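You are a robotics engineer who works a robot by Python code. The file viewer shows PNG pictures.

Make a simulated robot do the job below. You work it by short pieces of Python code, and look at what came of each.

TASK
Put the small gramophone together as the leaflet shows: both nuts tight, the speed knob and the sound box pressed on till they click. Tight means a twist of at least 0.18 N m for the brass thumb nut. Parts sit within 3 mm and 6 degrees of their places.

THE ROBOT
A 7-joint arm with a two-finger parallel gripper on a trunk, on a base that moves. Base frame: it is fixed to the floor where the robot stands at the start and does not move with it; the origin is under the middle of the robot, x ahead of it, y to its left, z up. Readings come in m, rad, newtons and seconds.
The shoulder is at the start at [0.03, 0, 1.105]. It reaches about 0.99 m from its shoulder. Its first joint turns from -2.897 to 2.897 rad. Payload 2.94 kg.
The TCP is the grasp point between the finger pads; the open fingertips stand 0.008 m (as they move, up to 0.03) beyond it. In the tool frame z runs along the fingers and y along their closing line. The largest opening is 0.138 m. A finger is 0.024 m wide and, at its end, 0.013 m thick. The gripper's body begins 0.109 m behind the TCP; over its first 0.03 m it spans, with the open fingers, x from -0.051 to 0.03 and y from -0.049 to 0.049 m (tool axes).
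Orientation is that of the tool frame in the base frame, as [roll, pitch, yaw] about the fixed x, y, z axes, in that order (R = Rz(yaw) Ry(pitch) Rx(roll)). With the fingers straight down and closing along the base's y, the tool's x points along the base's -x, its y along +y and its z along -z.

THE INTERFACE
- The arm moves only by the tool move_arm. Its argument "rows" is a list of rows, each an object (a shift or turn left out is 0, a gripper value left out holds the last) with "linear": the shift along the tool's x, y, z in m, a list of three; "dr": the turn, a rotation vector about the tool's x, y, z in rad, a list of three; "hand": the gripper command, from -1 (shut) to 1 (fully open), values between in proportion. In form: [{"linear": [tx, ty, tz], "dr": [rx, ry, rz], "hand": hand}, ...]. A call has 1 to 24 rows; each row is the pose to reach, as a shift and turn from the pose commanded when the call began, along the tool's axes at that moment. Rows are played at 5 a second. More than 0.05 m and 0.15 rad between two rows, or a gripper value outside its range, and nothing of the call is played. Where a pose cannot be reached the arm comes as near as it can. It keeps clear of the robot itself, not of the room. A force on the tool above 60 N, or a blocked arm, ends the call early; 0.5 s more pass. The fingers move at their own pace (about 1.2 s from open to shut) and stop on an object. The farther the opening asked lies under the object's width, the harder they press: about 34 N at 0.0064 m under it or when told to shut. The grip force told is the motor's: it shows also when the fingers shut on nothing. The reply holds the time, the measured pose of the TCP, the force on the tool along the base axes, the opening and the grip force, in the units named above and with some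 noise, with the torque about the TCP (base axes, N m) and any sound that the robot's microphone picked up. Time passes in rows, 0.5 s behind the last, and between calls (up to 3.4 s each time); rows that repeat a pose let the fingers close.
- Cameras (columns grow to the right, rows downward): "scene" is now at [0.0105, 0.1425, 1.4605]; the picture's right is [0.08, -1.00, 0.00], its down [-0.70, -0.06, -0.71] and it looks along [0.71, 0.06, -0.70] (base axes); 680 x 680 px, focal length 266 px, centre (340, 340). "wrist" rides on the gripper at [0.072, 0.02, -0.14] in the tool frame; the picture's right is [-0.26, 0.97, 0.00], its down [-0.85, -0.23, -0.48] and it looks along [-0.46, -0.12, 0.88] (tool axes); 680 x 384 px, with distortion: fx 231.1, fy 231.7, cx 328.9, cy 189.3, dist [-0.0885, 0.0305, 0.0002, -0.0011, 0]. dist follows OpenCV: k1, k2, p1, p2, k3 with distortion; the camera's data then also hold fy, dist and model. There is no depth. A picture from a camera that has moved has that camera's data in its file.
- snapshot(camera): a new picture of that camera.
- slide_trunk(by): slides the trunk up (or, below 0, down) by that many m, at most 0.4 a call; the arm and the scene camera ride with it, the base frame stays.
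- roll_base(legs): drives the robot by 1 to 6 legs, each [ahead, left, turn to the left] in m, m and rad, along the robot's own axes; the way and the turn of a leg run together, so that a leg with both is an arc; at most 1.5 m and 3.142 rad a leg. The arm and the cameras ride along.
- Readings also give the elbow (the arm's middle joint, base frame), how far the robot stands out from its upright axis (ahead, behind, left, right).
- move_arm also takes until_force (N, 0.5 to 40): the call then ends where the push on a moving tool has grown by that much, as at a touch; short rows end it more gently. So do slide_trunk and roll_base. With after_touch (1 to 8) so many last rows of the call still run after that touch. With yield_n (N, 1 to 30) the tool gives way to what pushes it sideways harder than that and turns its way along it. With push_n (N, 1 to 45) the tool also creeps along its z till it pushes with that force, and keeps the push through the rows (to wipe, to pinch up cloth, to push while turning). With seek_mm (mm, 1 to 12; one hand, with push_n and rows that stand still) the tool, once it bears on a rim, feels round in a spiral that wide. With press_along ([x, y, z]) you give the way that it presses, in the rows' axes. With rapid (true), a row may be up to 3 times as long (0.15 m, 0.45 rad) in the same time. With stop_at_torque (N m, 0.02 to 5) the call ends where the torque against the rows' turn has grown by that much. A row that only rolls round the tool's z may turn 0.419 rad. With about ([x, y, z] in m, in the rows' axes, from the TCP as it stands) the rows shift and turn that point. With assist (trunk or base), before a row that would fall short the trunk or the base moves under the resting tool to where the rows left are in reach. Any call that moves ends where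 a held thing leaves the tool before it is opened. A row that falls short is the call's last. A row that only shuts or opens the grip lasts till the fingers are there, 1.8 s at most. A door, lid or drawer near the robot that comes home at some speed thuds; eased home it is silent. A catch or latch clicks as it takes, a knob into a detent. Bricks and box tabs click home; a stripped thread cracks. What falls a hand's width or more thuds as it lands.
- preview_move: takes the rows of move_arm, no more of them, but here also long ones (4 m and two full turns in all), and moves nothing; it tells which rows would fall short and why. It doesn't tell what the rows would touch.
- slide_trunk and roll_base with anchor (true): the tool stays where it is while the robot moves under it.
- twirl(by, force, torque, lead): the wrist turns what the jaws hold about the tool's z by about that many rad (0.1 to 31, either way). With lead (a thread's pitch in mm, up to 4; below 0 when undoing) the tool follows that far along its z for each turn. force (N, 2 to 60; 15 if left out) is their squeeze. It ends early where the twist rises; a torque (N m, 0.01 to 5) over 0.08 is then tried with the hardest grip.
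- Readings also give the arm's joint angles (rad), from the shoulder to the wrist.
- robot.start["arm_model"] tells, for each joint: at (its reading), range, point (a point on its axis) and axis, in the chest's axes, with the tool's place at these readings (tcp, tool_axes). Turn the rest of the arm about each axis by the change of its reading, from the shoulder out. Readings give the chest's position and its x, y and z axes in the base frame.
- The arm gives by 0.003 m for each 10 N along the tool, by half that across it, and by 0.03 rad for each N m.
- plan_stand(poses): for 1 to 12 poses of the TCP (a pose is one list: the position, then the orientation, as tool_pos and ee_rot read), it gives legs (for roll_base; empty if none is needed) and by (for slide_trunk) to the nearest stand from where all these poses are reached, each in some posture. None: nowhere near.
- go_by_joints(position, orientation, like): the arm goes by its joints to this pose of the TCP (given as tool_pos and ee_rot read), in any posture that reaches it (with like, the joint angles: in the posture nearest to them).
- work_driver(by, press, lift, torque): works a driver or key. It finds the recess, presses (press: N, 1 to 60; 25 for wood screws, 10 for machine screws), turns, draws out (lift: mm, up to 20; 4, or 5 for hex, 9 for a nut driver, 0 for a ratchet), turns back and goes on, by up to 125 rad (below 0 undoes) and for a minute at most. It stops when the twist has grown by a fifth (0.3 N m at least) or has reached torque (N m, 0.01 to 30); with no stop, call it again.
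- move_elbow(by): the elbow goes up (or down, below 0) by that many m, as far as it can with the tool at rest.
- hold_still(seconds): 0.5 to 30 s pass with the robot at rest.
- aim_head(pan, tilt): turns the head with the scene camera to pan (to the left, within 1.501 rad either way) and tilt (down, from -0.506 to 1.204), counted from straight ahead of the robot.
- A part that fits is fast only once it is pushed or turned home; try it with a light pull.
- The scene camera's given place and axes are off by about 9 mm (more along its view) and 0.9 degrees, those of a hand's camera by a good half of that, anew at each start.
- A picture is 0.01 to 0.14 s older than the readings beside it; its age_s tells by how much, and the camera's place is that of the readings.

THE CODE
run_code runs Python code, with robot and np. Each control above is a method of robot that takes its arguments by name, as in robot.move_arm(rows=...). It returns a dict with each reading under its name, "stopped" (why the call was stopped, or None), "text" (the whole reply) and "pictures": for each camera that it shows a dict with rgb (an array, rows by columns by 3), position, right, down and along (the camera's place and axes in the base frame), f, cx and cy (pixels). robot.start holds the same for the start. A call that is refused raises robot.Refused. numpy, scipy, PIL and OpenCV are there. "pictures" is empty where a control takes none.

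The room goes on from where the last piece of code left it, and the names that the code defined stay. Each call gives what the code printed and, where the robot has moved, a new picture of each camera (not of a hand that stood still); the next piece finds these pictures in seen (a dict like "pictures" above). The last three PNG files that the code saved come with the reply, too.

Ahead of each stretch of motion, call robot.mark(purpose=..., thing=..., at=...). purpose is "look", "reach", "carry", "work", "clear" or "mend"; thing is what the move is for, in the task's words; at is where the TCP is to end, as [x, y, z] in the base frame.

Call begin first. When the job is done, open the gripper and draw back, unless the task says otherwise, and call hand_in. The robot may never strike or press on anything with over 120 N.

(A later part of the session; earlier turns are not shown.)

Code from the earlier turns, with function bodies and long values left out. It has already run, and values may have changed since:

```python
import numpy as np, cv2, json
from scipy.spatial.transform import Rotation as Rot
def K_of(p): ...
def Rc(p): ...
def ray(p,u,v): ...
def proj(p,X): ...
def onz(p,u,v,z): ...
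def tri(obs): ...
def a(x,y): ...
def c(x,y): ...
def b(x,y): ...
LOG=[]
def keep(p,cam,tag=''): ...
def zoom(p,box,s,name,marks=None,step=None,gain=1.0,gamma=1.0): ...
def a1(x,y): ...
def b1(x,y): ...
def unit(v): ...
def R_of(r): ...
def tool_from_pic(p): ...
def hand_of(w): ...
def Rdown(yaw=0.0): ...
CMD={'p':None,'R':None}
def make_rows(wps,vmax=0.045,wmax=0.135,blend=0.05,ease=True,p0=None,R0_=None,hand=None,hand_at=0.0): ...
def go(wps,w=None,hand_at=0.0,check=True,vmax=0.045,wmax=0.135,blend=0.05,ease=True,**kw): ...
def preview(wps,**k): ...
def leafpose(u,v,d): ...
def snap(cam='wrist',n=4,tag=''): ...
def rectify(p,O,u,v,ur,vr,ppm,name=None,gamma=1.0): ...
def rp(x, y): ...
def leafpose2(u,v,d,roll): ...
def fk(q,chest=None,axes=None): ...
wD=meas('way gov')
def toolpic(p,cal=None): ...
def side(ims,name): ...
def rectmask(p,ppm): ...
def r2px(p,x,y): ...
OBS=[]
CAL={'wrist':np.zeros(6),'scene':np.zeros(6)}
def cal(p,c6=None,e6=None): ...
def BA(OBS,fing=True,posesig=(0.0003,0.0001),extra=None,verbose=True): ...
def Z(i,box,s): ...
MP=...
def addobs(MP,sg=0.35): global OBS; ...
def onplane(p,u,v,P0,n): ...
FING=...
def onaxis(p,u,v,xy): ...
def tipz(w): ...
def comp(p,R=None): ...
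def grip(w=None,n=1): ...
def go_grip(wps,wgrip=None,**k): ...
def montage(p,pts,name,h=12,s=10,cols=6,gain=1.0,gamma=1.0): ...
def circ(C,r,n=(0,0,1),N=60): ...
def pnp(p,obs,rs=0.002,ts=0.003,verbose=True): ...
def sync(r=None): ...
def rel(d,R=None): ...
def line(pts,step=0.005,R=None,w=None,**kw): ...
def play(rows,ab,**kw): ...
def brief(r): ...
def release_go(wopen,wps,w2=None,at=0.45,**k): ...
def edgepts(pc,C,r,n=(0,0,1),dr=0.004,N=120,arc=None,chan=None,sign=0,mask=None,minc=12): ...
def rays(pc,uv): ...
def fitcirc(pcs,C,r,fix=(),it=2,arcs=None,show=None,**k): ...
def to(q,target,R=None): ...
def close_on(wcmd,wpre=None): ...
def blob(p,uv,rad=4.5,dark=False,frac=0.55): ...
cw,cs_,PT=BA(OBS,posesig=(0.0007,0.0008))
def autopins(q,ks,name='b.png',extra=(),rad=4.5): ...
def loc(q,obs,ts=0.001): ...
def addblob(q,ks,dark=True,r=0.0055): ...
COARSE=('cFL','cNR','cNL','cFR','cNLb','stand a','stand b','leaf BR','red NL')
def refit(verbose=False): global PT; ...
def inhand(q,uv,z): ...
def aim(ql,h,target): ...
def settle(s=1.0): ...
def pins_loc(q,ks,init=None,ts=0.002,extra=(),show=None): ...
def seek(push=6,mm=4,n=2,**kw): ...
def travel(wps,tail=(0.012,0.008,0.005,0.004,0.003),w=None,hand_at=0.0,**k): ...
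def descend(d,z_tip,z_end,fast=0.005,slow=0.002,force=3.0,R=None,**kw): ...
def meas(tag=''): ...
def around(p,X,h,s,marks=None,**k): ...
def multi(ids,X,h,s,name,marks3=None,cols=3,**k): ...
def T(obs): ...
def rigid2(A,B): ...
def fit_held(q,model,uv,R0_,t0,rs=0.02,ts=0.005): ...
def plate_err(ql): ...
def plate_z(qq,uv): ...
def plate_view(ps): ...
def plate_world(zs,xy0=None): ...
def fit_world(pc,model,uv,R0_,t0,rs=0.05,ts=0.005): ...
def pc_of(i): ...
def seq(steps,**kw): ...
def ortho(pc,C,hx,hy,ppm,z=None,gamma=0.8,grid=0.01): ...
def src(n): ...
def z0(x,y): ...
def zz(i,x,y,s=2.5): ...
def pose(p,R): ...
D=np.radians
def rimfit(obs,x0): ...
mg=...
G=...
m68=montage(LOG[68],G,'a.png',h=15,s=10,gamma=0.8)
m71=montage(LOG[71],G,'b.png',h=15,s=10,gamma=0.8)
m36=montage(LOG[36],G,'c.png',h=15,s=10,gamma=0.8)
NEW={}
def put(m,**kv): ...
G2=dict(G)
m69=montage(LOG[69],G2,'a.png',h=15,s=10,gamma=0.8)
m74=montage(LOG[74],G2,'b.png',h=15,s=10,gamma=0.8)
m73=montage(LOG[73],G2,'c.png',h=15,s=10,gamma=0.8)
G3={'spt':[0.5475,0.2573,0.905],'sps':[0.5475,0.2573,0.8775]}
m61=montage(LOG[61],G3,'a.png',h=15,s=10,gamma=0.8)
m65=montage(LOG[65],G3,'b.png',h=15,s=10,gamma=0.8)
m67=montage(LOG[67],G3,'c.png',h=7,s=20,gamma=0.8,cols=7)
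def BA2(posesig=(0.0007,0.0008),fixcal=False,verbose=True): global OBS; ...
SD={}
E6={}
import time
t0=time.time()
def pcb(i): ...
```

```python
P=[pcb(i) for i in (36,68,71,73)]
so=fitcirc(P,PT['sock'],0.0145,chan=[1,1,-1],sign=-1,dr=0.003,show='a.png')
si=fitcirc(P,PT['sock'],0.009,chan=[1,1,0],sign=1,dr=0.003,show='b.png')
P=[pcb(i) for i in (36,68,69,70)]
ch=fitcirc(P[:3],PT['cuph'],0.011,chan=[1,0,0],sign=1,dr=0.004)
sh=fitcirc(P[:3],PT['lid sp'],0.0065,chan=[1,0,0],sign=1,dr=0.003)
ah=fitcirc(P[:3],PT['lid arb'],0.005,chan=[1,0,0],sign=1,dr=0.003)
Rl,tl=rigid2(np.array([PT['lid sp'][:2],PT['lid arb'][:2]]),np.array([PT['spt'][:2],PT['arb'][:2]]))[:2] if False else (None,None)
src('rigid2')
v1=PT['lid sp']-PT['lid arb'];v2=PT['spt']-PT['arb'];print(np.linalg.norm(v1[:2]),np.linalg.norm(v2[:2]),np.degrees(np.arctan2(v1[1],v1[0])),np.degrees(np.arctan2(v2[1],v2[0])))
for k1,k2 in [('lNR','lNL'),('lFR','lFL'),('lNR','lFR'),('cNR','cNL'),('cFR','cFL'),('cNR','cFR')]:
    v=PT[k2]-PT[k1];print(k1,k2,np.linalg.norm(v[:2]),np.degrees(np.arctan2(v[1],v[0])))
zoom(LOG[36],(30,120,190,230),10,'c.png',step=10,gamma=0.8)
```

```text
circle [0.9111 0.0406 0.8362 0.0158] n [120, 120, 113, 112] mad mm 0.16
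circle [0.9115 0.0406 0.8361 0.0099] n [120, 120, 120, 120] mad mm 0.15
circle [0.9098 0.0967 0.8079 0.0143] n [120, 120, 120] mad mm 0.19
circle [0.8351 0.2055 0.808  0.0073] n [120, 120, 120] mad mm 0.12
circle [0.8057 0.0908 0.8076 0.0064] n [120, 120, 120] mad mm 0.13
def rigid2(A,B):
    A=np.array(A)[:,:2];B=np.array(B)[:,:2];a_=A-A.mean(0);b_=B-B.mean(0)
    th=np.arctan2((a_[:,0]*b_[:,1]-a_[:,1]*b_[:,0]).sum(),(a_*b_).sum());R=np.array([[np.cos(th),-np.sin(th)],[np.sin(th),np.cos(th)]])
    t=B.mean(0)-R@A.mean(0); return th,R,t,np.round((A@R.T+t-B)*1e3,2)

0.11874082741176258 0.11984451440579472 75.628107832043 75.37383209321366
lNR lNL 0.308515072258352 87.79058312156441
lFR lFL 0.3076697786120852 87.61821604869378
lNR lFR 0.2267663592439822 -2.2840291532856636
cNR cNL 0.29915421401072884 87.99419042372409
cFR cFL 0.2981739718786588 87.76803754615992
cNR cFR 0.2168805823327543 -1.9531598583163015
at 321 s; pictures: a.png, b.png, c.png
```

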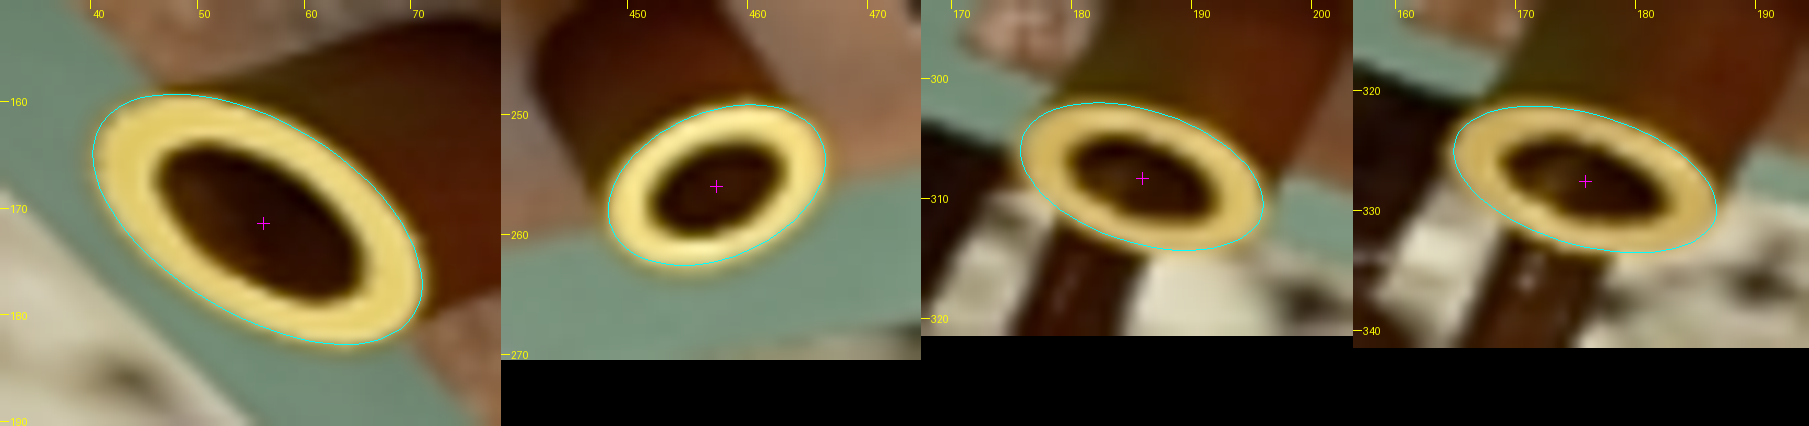

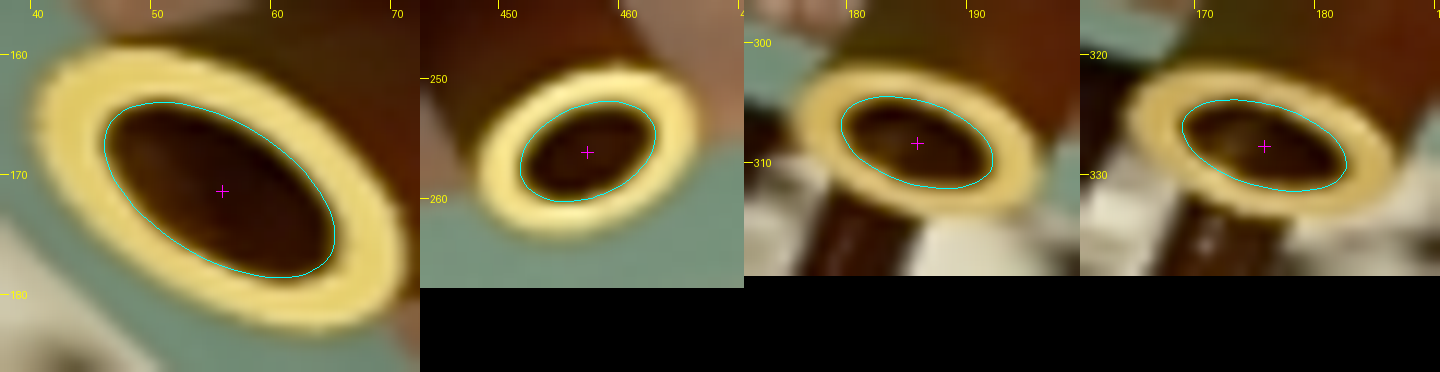

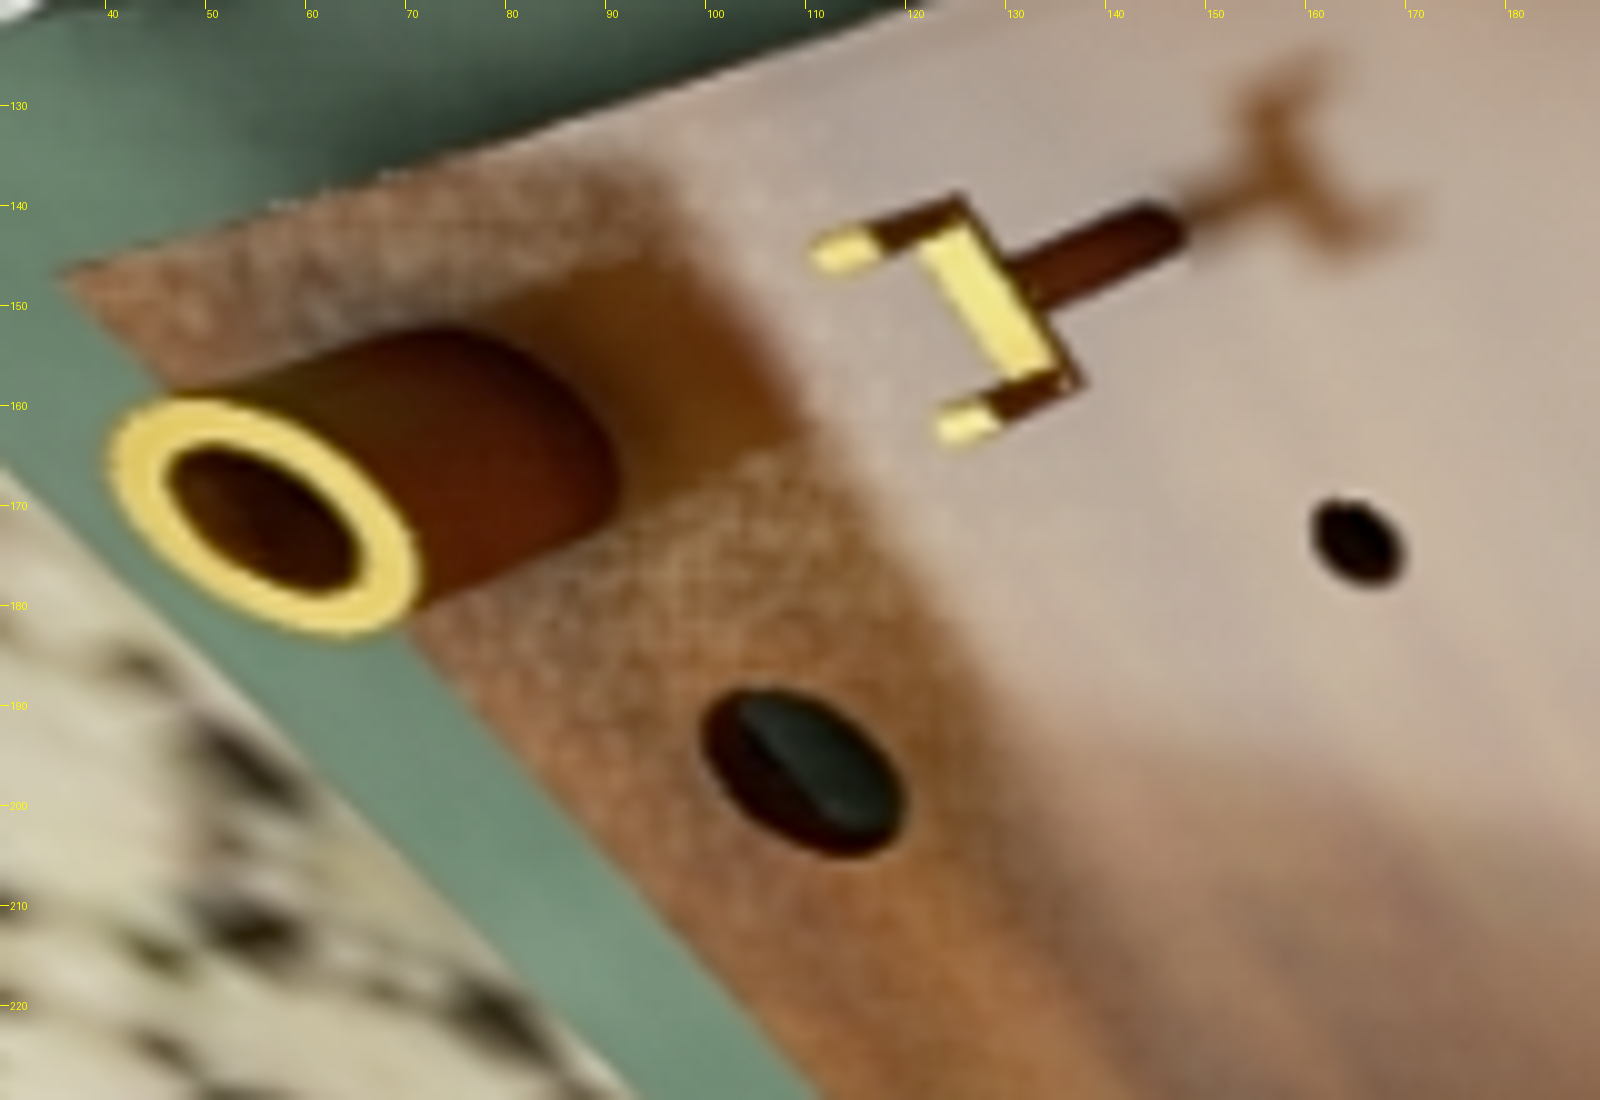

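```python
LC=(PT['lNR']+PT['lNL']+PT['lFR']+PT['lFL'])/4; SK=np.array([0.9113,0.0406,0.8361])
yl=np.arctan2(-(LC-SK)[0],(LC-SK)[1]); print(LC,np.degrees(yl))
p=CMD['p'].copy()
wps=[(p+[0,0,0.05],Rdown(D(-100)),0.02),(np.array([0.63,0.105,0.95]),Rdown(D(-68)),0.04),(np.array([0.895,0.044,0.925]),Rdown(D(20)),0.03),(np.array([SK[0],SK[1],0.875]),Rdown(yl))]
rows,ab=make_rows(wps[:-1]+[(wps[-1][0]+[0,0,0.02],wps[-1][1])],vmax=0.049,wmax=0.148); print(len(rows),robot.preview_move(rows=rows[:24])['text'])
if len(rows)<=21:
    robot.mark(purpose='reach',thing='wooden lid (by its brass socket)',at=[SK[0],SK[1],0.838])
    r=travel(wps,tail=(0.010,0.006,0.004),w=0.047,hand_at=0.3)
    q=meas('over socket'); zoom(q,(0,0,680,384),2.5,'b.png',step=50,gamma=0.85)
```

```text
[0.8378 0.1651 0.8084] 30.557906911910226
20 every row is in reach
tool_pos=[0.911, 0.0426, 0.8747] | ee_rot=[-3.141, -0.002, -2.61] | ft_force=[0.7, 0.1, 0.0] | torque=[-0.02, -0.01, -0.01] | gripper_width=0.0474 | grip_force=0.1 | joint angles=[-0.182, 1.044, -0.098, 0.949, 0.093, 1.154, -0.435]
pic 75 at [0.9112 0.0413 0.8748] | minus old cmd: pic [ 1.   0.5 -0.8] read [-0.3  2.  -0.3] fk [-1.   0.9  0.2] rot [0.4 0.9 2.2] tilt [-0.9  0.3]
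at 325 s; pictures: scene, wrist, b.png
```

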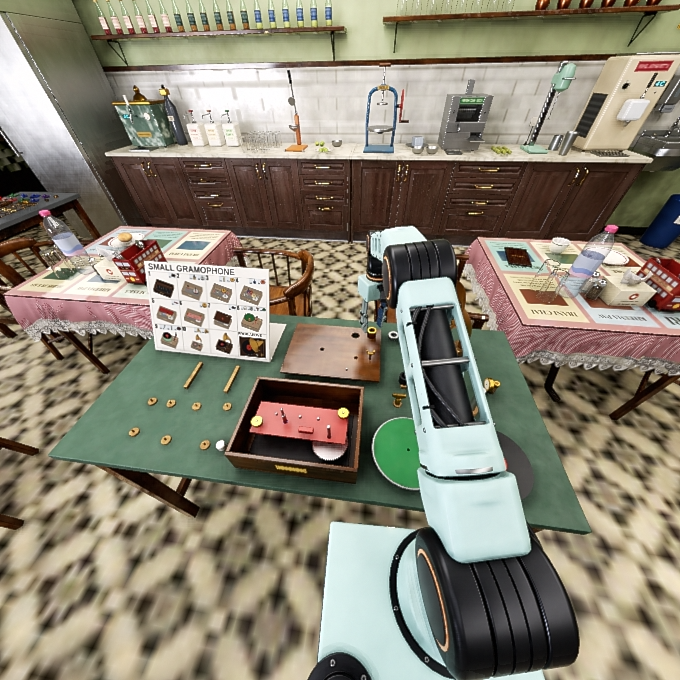

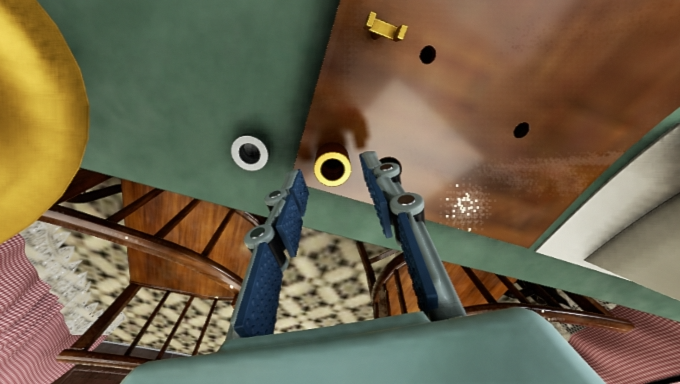

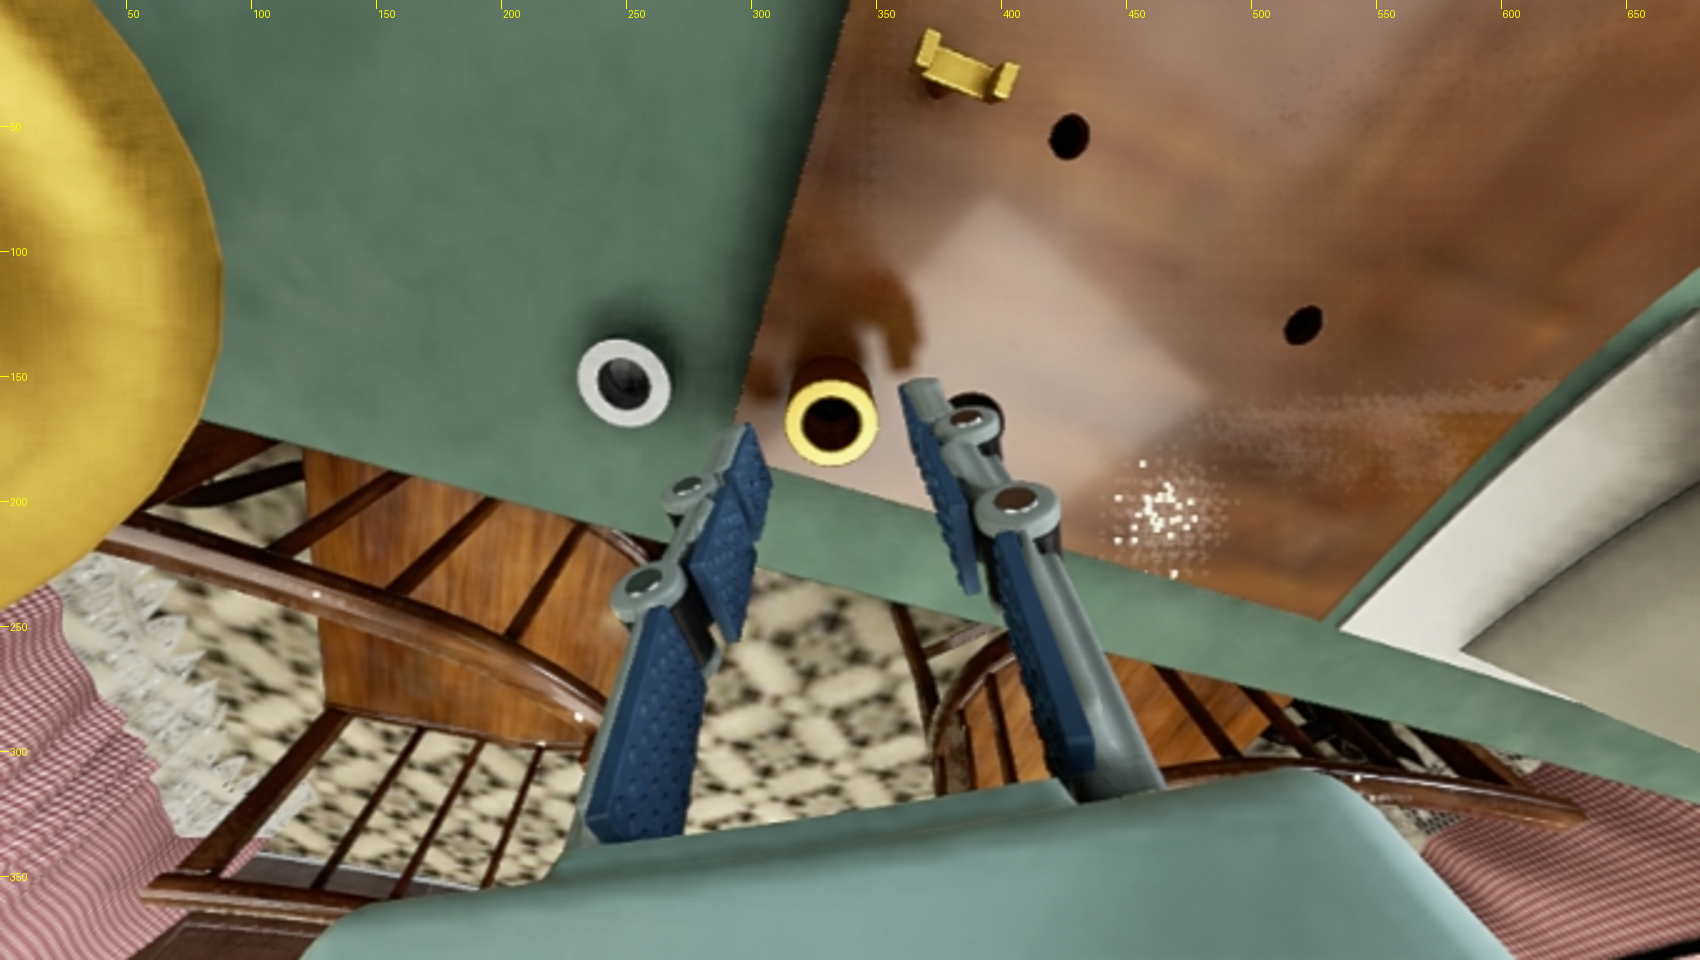

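```python
def ctr(i,X,r,chan,sign,dr=0.003,**k):
    """pixel of a horizontal circle's centre in picture i"""
    import io,contextlib
    pc=cal(LOG[i]) if isinstance(i,int) else i
    with contextlib.redirect_stdout(io.StringIO()):
        x=fitcirc([pc],X,r,fix=('z',),chan=chan,sign=sign,dr=dr,**k)
    return (pc['id'],*proj(pc,x[:3])[0]),x
def addpt(k,o): MP[k]=[x for x in MP.get(k,[]) if x[0]!=o[0]]+[o]
for k,r_,ch_,sg_ in [('lid sp',0.0073,[1,0,0],1),('lid arb',0.0064,[1,0,0],1),('sock',0.0099,[1,1,0],1),('cup',0.0095,[1,1,1],1)]:
    o,x=ctr(75,PT[k],r_,ch_,sg_,dr=0.004); print(k,o,x); addpt(k,o)
addpt('lFL',zz(75,1325,620))
BA2(verbose=75)
for k in ['lid sp','lid arb','sock','cup','cuph','lFL','lFR','lNR','kpin']: print(k,np.round(PT[k],4),np.round(SD[k]*1e3,2))
ql=loc(q,[(PT[k],*[o for o in MP[k] if o[0]==75][0][1:]) for k in ['lid sp','lid arb','sock','cup']])
cu=fitcirc([pcb(i) for i in (71,73,75,61)],PT['cup'],0.017,chan=[1,1,1],sign=-1,dr=0.003,show='a.png')
```

```text
lid sp (75, np.float64(521.0146358162747), np.float64(129.94724960943267)) [0.8349 0.2065 0.8076 0.0074]
lid arb (75, np.float64(427.4550954768172), np.float64(54.47892259540666)) [0.8049 0.0915 0.8073 0.0066]
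sock (75, np.float64(332.14031140535695), np.float64(169.4108629065035)) [0.9114 0.0411 0.8358 0.0103]
cup (75, np.float64(249.0218376833637), np.float64(153.37979797668356)) [ 0.9316 -0.0386  0.8004  0.0108]
cal change [ 0.09 -0.02 -0.01 -0.    0.04  0.01 -0.03 -0.05 -0.02  0.05 -0.04  0.05]
75 5 rms 0.1 worst lid arb 0.2 [ 0.1 -0.2  0.1 -0.4  0.2  0.5]
lid sp [0.8355 0.206  0.8077] [0.44 0.29 0.6 ]
lid arb [0.8057 0.0911 0.8076] [0.42 0.27 0.61]
sock [0.9118 0.0407 0.8358] [0.64 0.35 0.7 ]
cup [ 0.932  -0.039   0.8001] [0.68 0.41 0.72]
cuph [0.9098 0.0969 0.8078] [1.24 0.44 0.98]
lFL [0.9574 0.314  0.8094] [0.89 0.92 0.82]
lFR [0.9451 0.0067 0.8087] [1.17 0.43 0.85]
lNR [0.7183 0.0157 0.8078] [0.39 0.32 0.68]
kpin [0.7523 0.1175 0.8165] [0.89 0.7  1.27]
pnp tool [0.9117 0.041  0.8746] tilt [-0.9  0.3] vs reported [ 0.5  -0.31 -0.19] rms px 0.08
circle [ 0.9319 -0.0389  0.8001  0.0183] n [120, 120, 120, 120] mad mm 0.15
at 325 s; pictures: a.png
```

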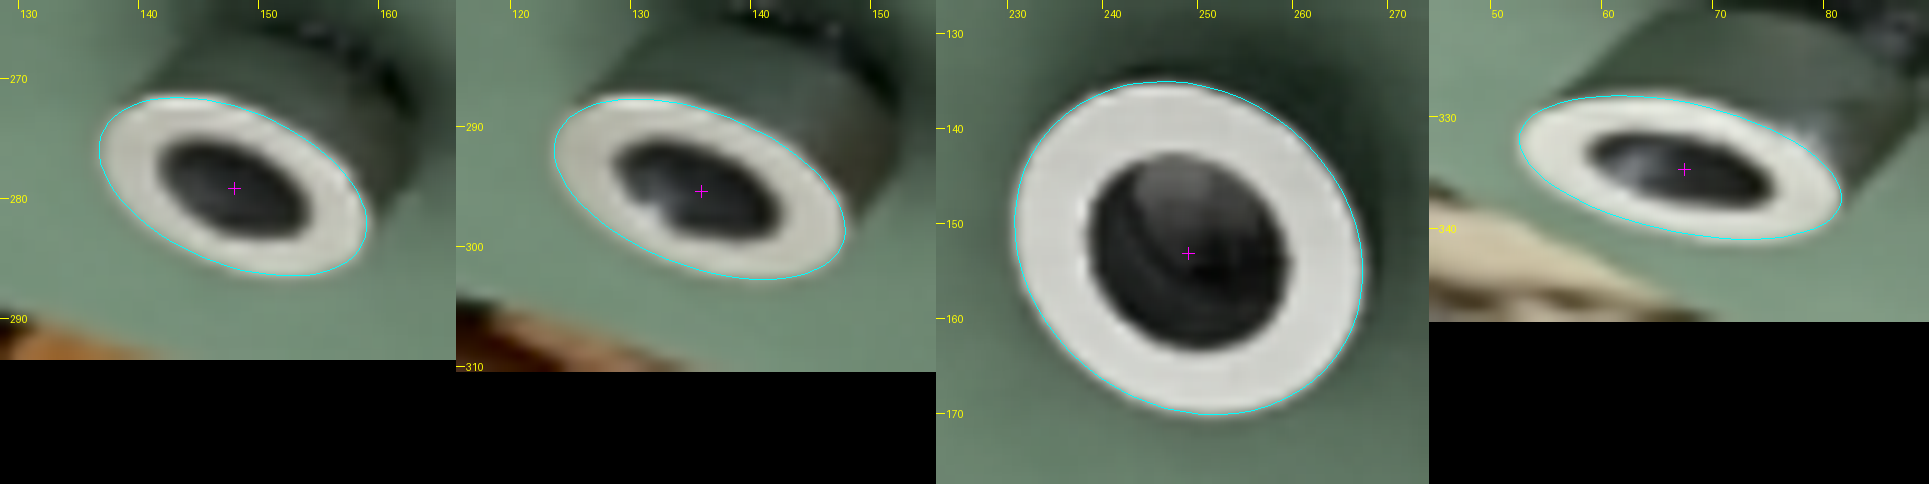

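```python
d=np.array([0.9118,0.0407,0.8383])-ql['tp']; print(d)
r=line([[d[0],d[1],-0.012],d],step=0.007,until_force=3)
r=close_on(0.0235,0.037)
q=meas('socket gripped'); zoom(q,(0,0,680,384),2.5,'b.png',step=50,gamma=0.85)
def lidobs(q,X=None):
    out={}
    for k,r_,ch_ in [('lid sp',0.0073,[1,0,0]),('lid arb',0.0064,[1,0,0]),('sock',0.0102,[1,1,0])]:
        o,x=ctr(cal(q),PT[k] if X is None else X[k],r_,ch_,1,dr=0.004); out[k]=o[1:]
    return out
u0=lidobs(q); print(u0)
ql=loc(q,[(PT[k],*u0[k]) for k in u0])
r=settle(0.5); F0=np.array(r['mean force']); print(r['torque'])
```

```text
[ 0.0001 -0.0003 -0.0363]
tool_pos=[0.9118, 0.0425, 0.838] | ee_rot=[-3.141, -0.004, -2.61] | ft_force=[0.2, -0.9, 0.4] | torque=[-0.02, 0.01, -0.01] | gripper_width=0.0474 | grip_force=0.1 | joint angles=[-0.18, 1.091, -0.094, 0.96, 0.093, 1.096, -0.435]
tool_pos=[0.9119, 0.0423, 0.8379] | ee_rot=[-3.141, -0.002, -2.61] | ft_force=[-0.6, -0.9, 0.4] | torque=[0.09, 0.07, 0.11] | gripper_width=0.0318 | grip_force=27.8 | joint angles=[-0.18, 1.091, -0.094, 0.96, 0.093, 1.096, -0.436]
   >> mean force: [0.16, 0.03, -0.02]
pic 76 at [0.9112 0.0412 0.8389] | minus old cmd: pic [ 0.2 -0.3  0.5] read [ 0.6  1.3 -0.6] fk [-1.2 -0.2  2. ] rot [-0.7  1.2  0.8] tilt [-1.5 -0.6]
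{'lid sp': (np.float64(553.6012476006675), np.float64(140.9642166802503)), 'lid arb': (np.float64(448.116057729091), np.float64(52.59278389120229)), 'sock': (np.float64(333.21517405972133), np.float64(189.56995880591833))}
pnp tool [0.9119 0.0407 0.839 ] tilt [-1.4 -0.5] vs reported [ 0.65 -0.51  0.14] rms px 0.09
settled by [0. 0. 0.] force [-0.3, -0.3, 0.6] [-0.01, -0.62, 0.09]
[0.12, 0.08, 0.03]
at 329 s; pictures: scene, wrist, b.png
```

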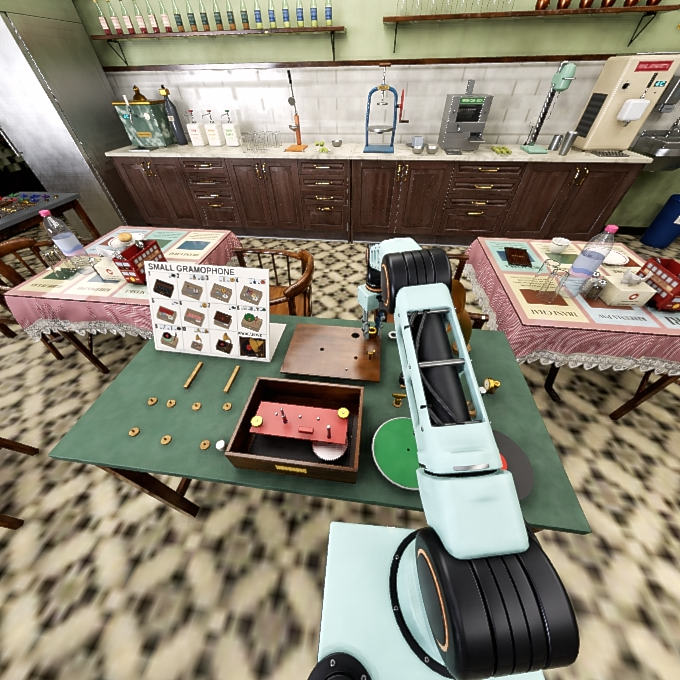

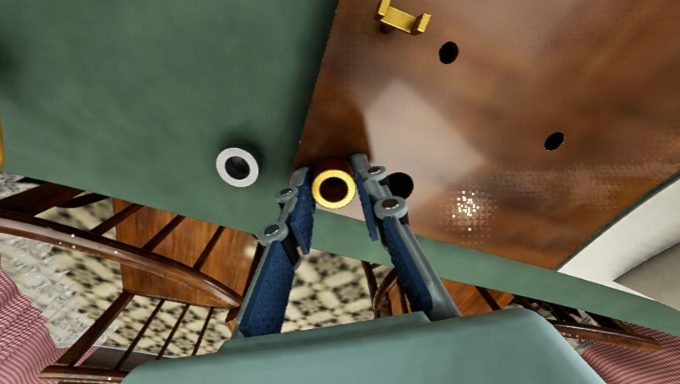

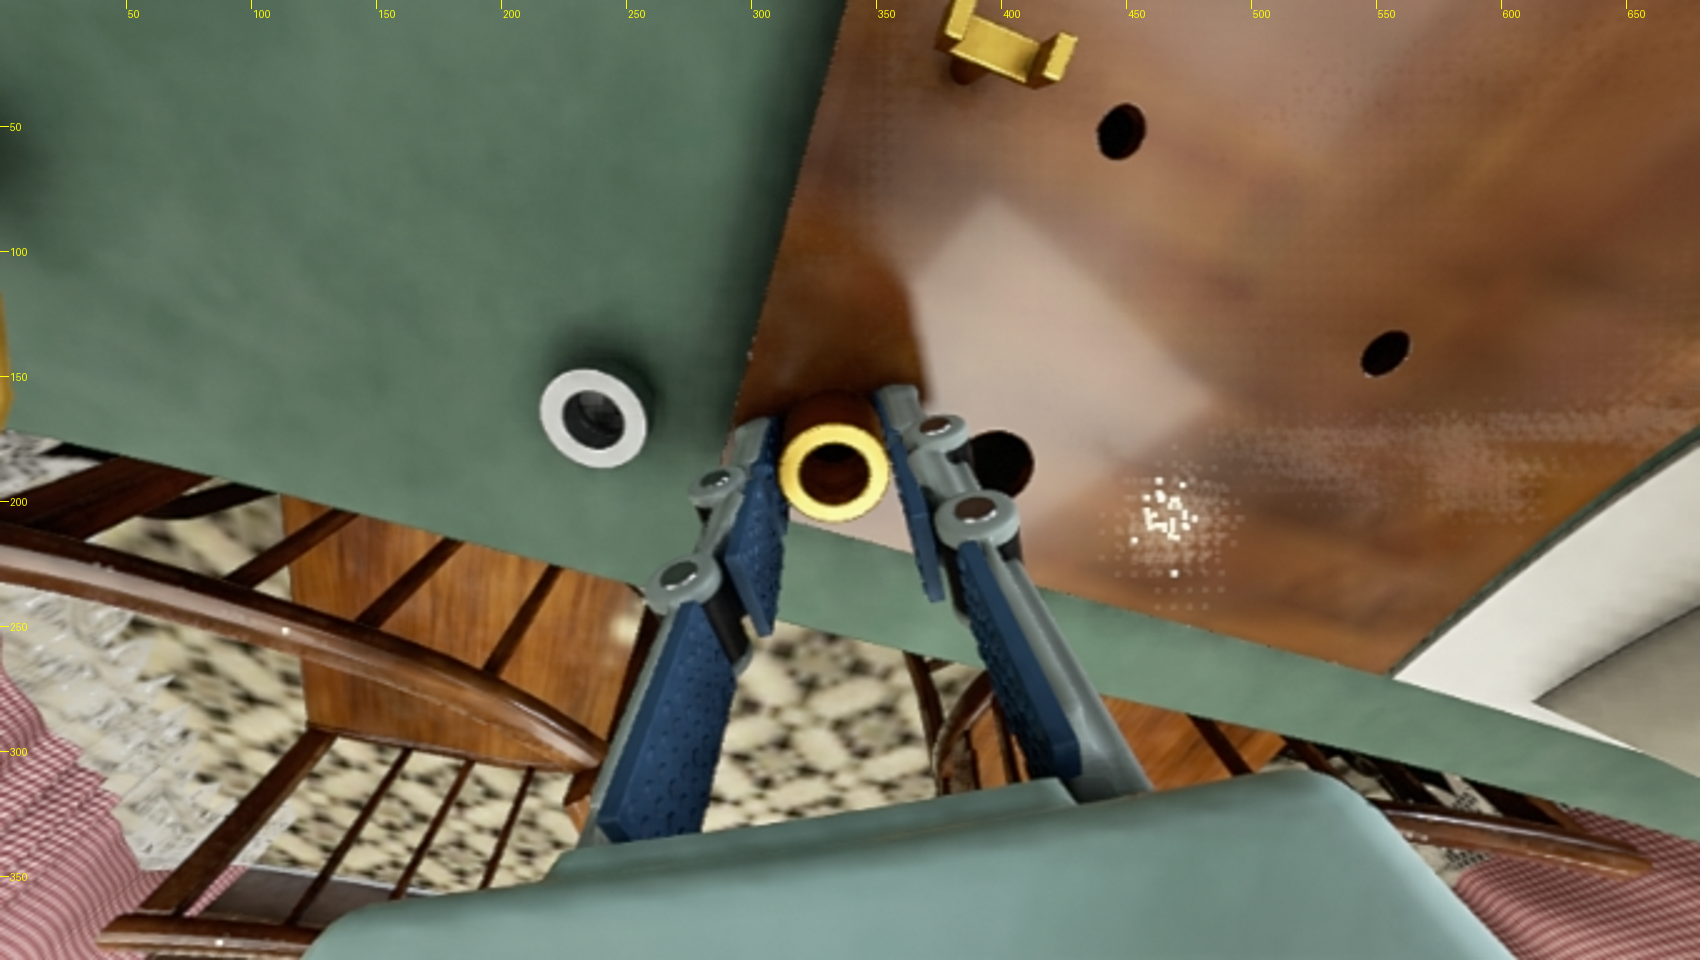

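```python
LIDM={k:PT[k]-PT['sock'] for k in ['lid sp','lid arb','sock','cuph','kpin','lNR','lNL','lFR','lFL']}
RL0=ql['tR'].T.copy(); tL0=ql['tR'].T@(PT['sock']-ql['tp']); print(tL0)
robot.mark(purpose='carry',thing='wooden lid',at=[0.6237,0.092,0.90])
r=seq([([0,0,z],[0,0,0],None) for z in (0.002,0.005,0.009,0.014,0.02,0.026,0.03)])
q=meas('lid lifted'); zoom(q,(0,0,680,384),2.5,'b.png',step=50,gamma=0.85)
def lid_in_hand(q,RL,tL):
    tpc=cal(toolpic(q)); uv={}
    for k,r_,ch_ in [('lid sp',0.0073,[1,0,0]),('lid arb',0.0064,[1,0,0]),('sock',0.0102,[1,1,0])]:
        Xw=q['tp']+q['tR']@(RL@LIDM[k]+tL)
        o,x=ctr(cal(q),Xw,r_,ch_,1,dr=0.005); uv[k]=o[1:]
    return uv
uv=lid_in_hand(q,RL0,tL0); print(uv)
RL,tL=fit_held(q,LIDM,uv,RL0,tL0,rs=0.05,ts=0.001)
Rw=q['tR']@RL; print('lid rot in world mrad',Rot.from_matrix(Rw).as_rotvec()*1e3,{k:np.round(q['tp']+q['tR']@(RL@LIDM[k]+tL),4) for k in LIDM})
```

```text
[0.     0.0001 0.0032]
tool_pos=[0.9108, 0.0395, 0.868] | ee_rot=[-3.141, 0.0, -2.608] | ft_force=[0.2, -0.4, -4.3] | torque=[-0.53, -0.35, 0.04] | gripper_width=0.0318 | grip_force=28.0 | joint angles=[-0.192, 1.047, -0.126, 0.962, 0.122, 1.136, -0.452]
pic 77 at [0.9113 0.0402 0.8685] | minus old cmd: pic [ 1.2 -1.6 -1.1] read [-0.4 -1.7 -0.9] fk [-0.6 -1.4  0.1] rot [ 2.8 -2.8  1.4] tilt [2.1 2.6]
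{'lid sp': (np.float64(545.8870186341329), np.float64(140.46916985999837)), 'lid arb': (np.float64(446.3879127947039), np.float64(53.97441994753302)), 'sock': (np.float64(334.24912008947183), np.float64(189.36275829276272))}
held: d rot mrad [35.3  8.1  8.4] d pos mm [-0.2   0.7   0.11] rms 0.02
lid rot in world mrad [-31.2858 -14.5755  -7.4139] {'lid sp': array([0.8364, 0.2058, 0.8308]), 'lid arb': array([0.8057, 0.0911, 0.8339]), 'sock': array([0.911 , 0.041 , 0.8652]), 'cuph': array([0.9099, 0.0963, 0.8354]), 'kpin': array([0.7524, 0.1182, 0.8412]), 'lNR': array([0.7177, 0.0165, 0.8351]), 'lNL': array([0.7318, 0.3243, 0.826 ]), 'lFR': array([0.9444, 0.0059, 0.8396]), 'lFL': array([0.9591, 0.3129, 0.8309])}
at 331 s; pictures: scene, wrist, b.png
```

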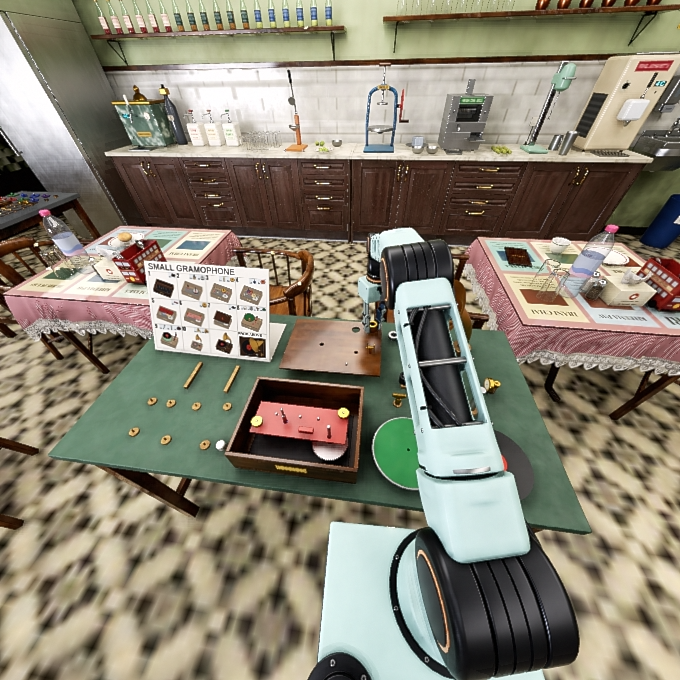

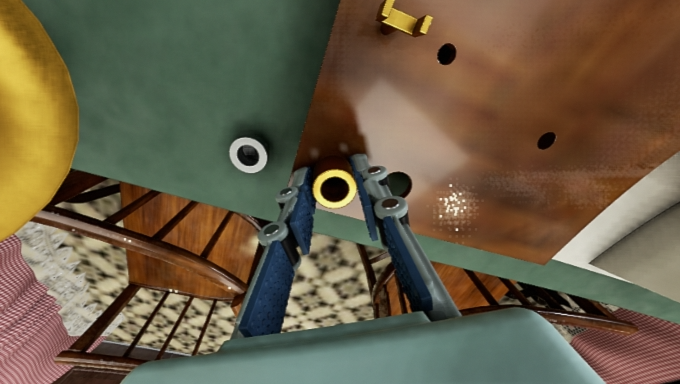

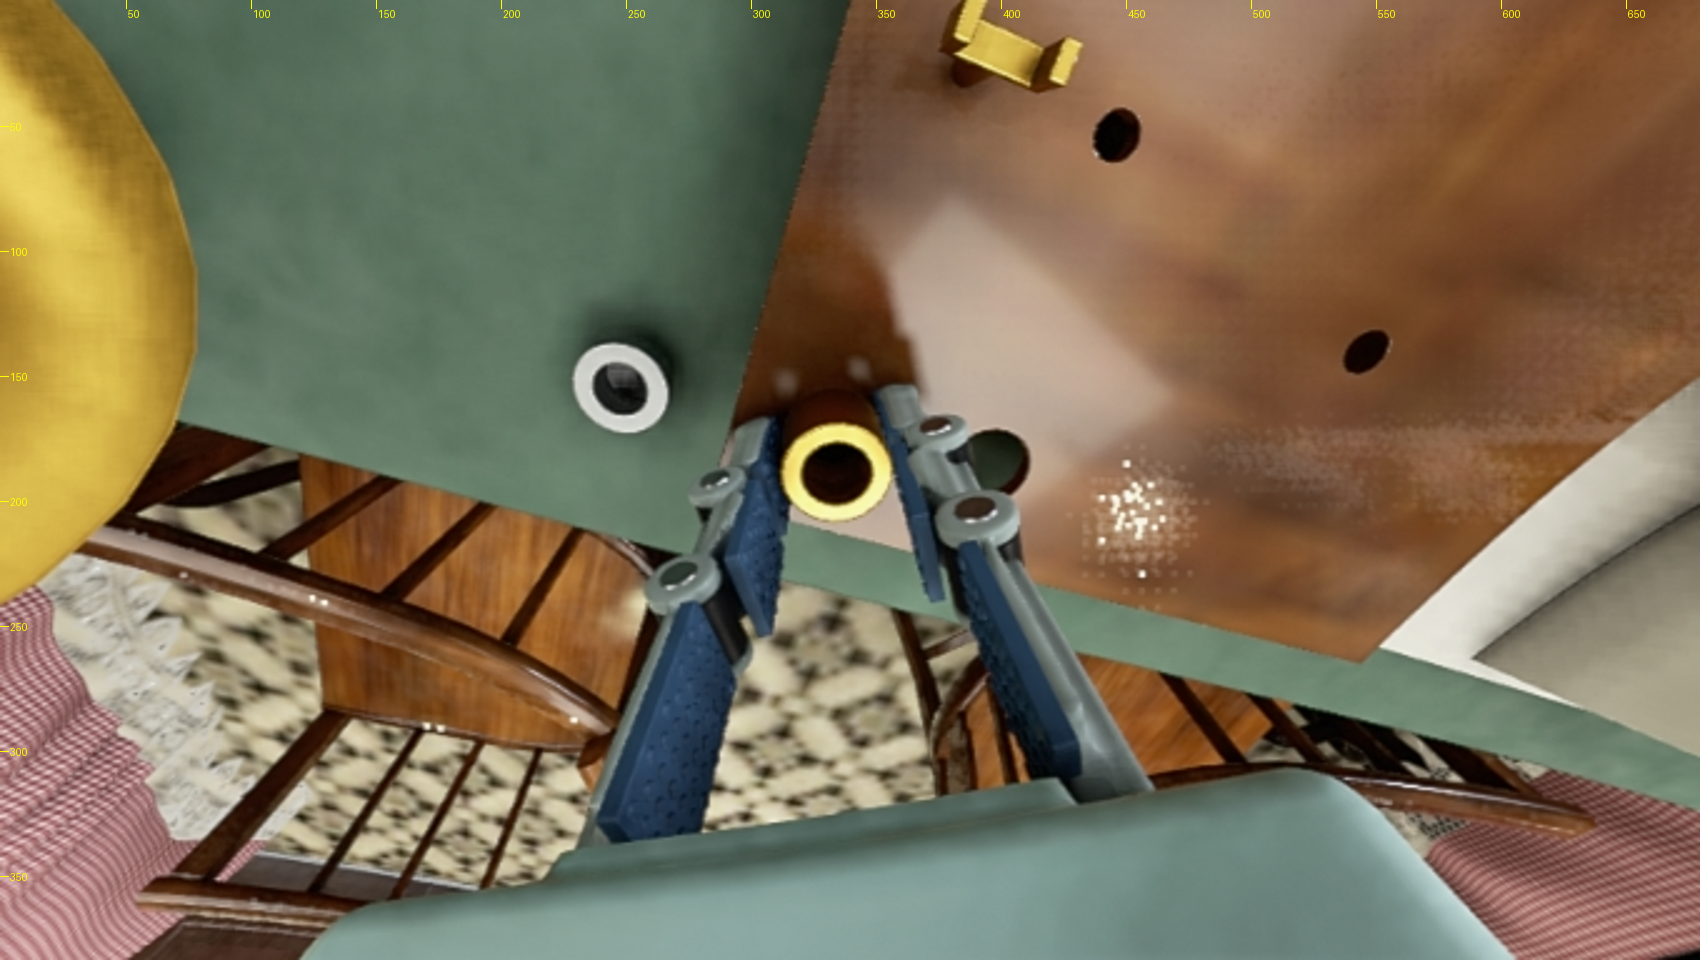

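```python
q=meas('lid lifted 2'); uv2=lid_in_hand(q,RL,tL); print({k:np.round(np.array(uv2[k])-uv[k],2) for k in uv})
RL,tL=fit_held(q,LIDM,uv2,RL,tL,rs=0.05,ts=0.001)
SH=np.array([-0.2882,0.0514,0]); SKT=PT['sock']+SH
def lid_pose(ztop,q,RL,tL):
    """commanded pose that holds the lid level over its place, its top at ztop"""
    Rt=RL.T; pt=np.array([SKT[0],SKT[1],ztop+0.028])-Rt@tL
    return pt,Rt
pt,Rt=lid_pose(0.925,q,RL,tL); print(pt,Rot.from_matrix(Rt@CMD['R'].T).as_rotvec())
p=CMD['p'].copy()
if max(abs(np.array(uv2['lid sp'])-uv['lid sp']))<1.0:
    r=travel([(np.array([0.905,0.041,0.94]),Rt,0.03),(np.array([0.86,0.043,0.982]),Rt,0.04),(np.array([0.72,0.06,0.982]),Rt,0.05),(np.array([pt[0]+0.005,pt[1]-0.002,0.982]),Rt,0.015),(pt,Rt)],tail=(0.006,0.004,0.003),vmax=0.03)
    q=meas('lid hover'); zoom(q,(0,0,680,384),2.5,'b.png',step=50,gamma=0.85)
    uv=lid_in_hand(q,RL,tL); RL,tL=fit_held(q,LIDM,uv,RL,tL,rs=0.05,ts=0.001)
    Rw=q['tR']@RL; print('lid rot in world mrad',Rot.from_matrix(Rw).as_rotvec()*1e3,{k:np.round(q['tp']+q['tR']@(RL@LIDM[k]+tL),4) for k in LIDM})
    qs=snap('scene',4,'lid hover'); zoom(qs,(200,330,420,500),7,'a.png',step=20,gamma=0.8)
```

```text
pic 78 at [0.9113 0.0398 0.8684] | minus old cmd: pic [ 1.2 -0.6 -0.7] read [-0.5 -0.7 -0.5] fk [-0.6 -0.4  0.5] rot [ 1.9 -1.9  1. ] tilt [2.1 2.6]
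{'lid sp': array([-0.  , -0.01]), 'lid arb': array([-0., -0.]), 'sock': array([0., 0.])}
held: d rot mrad [ 0.1  0.  -0.1] d pos mm [-0.02  0.03  0.02] rms 0.01
[0.6239 0.0912 0.9563] [0.0327 0.0132 0.008 ]
tool_pos=[0.624, 0.0926, 0.9562] | ee_rot=[3.11, 0.005, -2.596] | ft_force=[0.1, -0.3, -4.8] | torque=[-0.57, -0.3, 0.02] | gripper_width=0.0321 | grip_force=28.4 | joint angles=[-0.391, 0.241, -0.049, 2.098, 0.061, 0.805, -0.237]
pic 79 at [0.6241 0.0918 0.9567] | minus old cmd: pic [1.6 0.9 0.9] read [ 0.1  1.4 -0.1] fk [-0.8  0.4  1.2] rot [-4.   0.4  4.5] tilt [-13.1  29.9]
held: d rot mrad [  4.3 -21.3  17.5] d pos mm [0.25 0.1  0.16] rms 0.02
lid rot in world mrad [  3.1538 -19.4307 -13.7646] {'lid sp': array([0.55  , 0.2591, 0.9242]), 'lid arb': array([0.5187, 0.1445, 0.9232]), 'sock': array([0.6236, 0.0926, 0.9533]), 'cuph': array([0.6229, 0.149 , 0.9254]), 'kpin': array([0.4655, 0.1716, 0.9311]), 'lNR': array([0.4303, 0.0704, 0.9214]), 'lNL': array([0.4462, 0.3783, 0.923 ]), 'lFR': array([0.6568, 0.0582, 0.9266]), 'lFL': array([0.6734, 0.3653, 0.9287])}
at 335 s; pictures: scene, wrist, b.png, a.png
```

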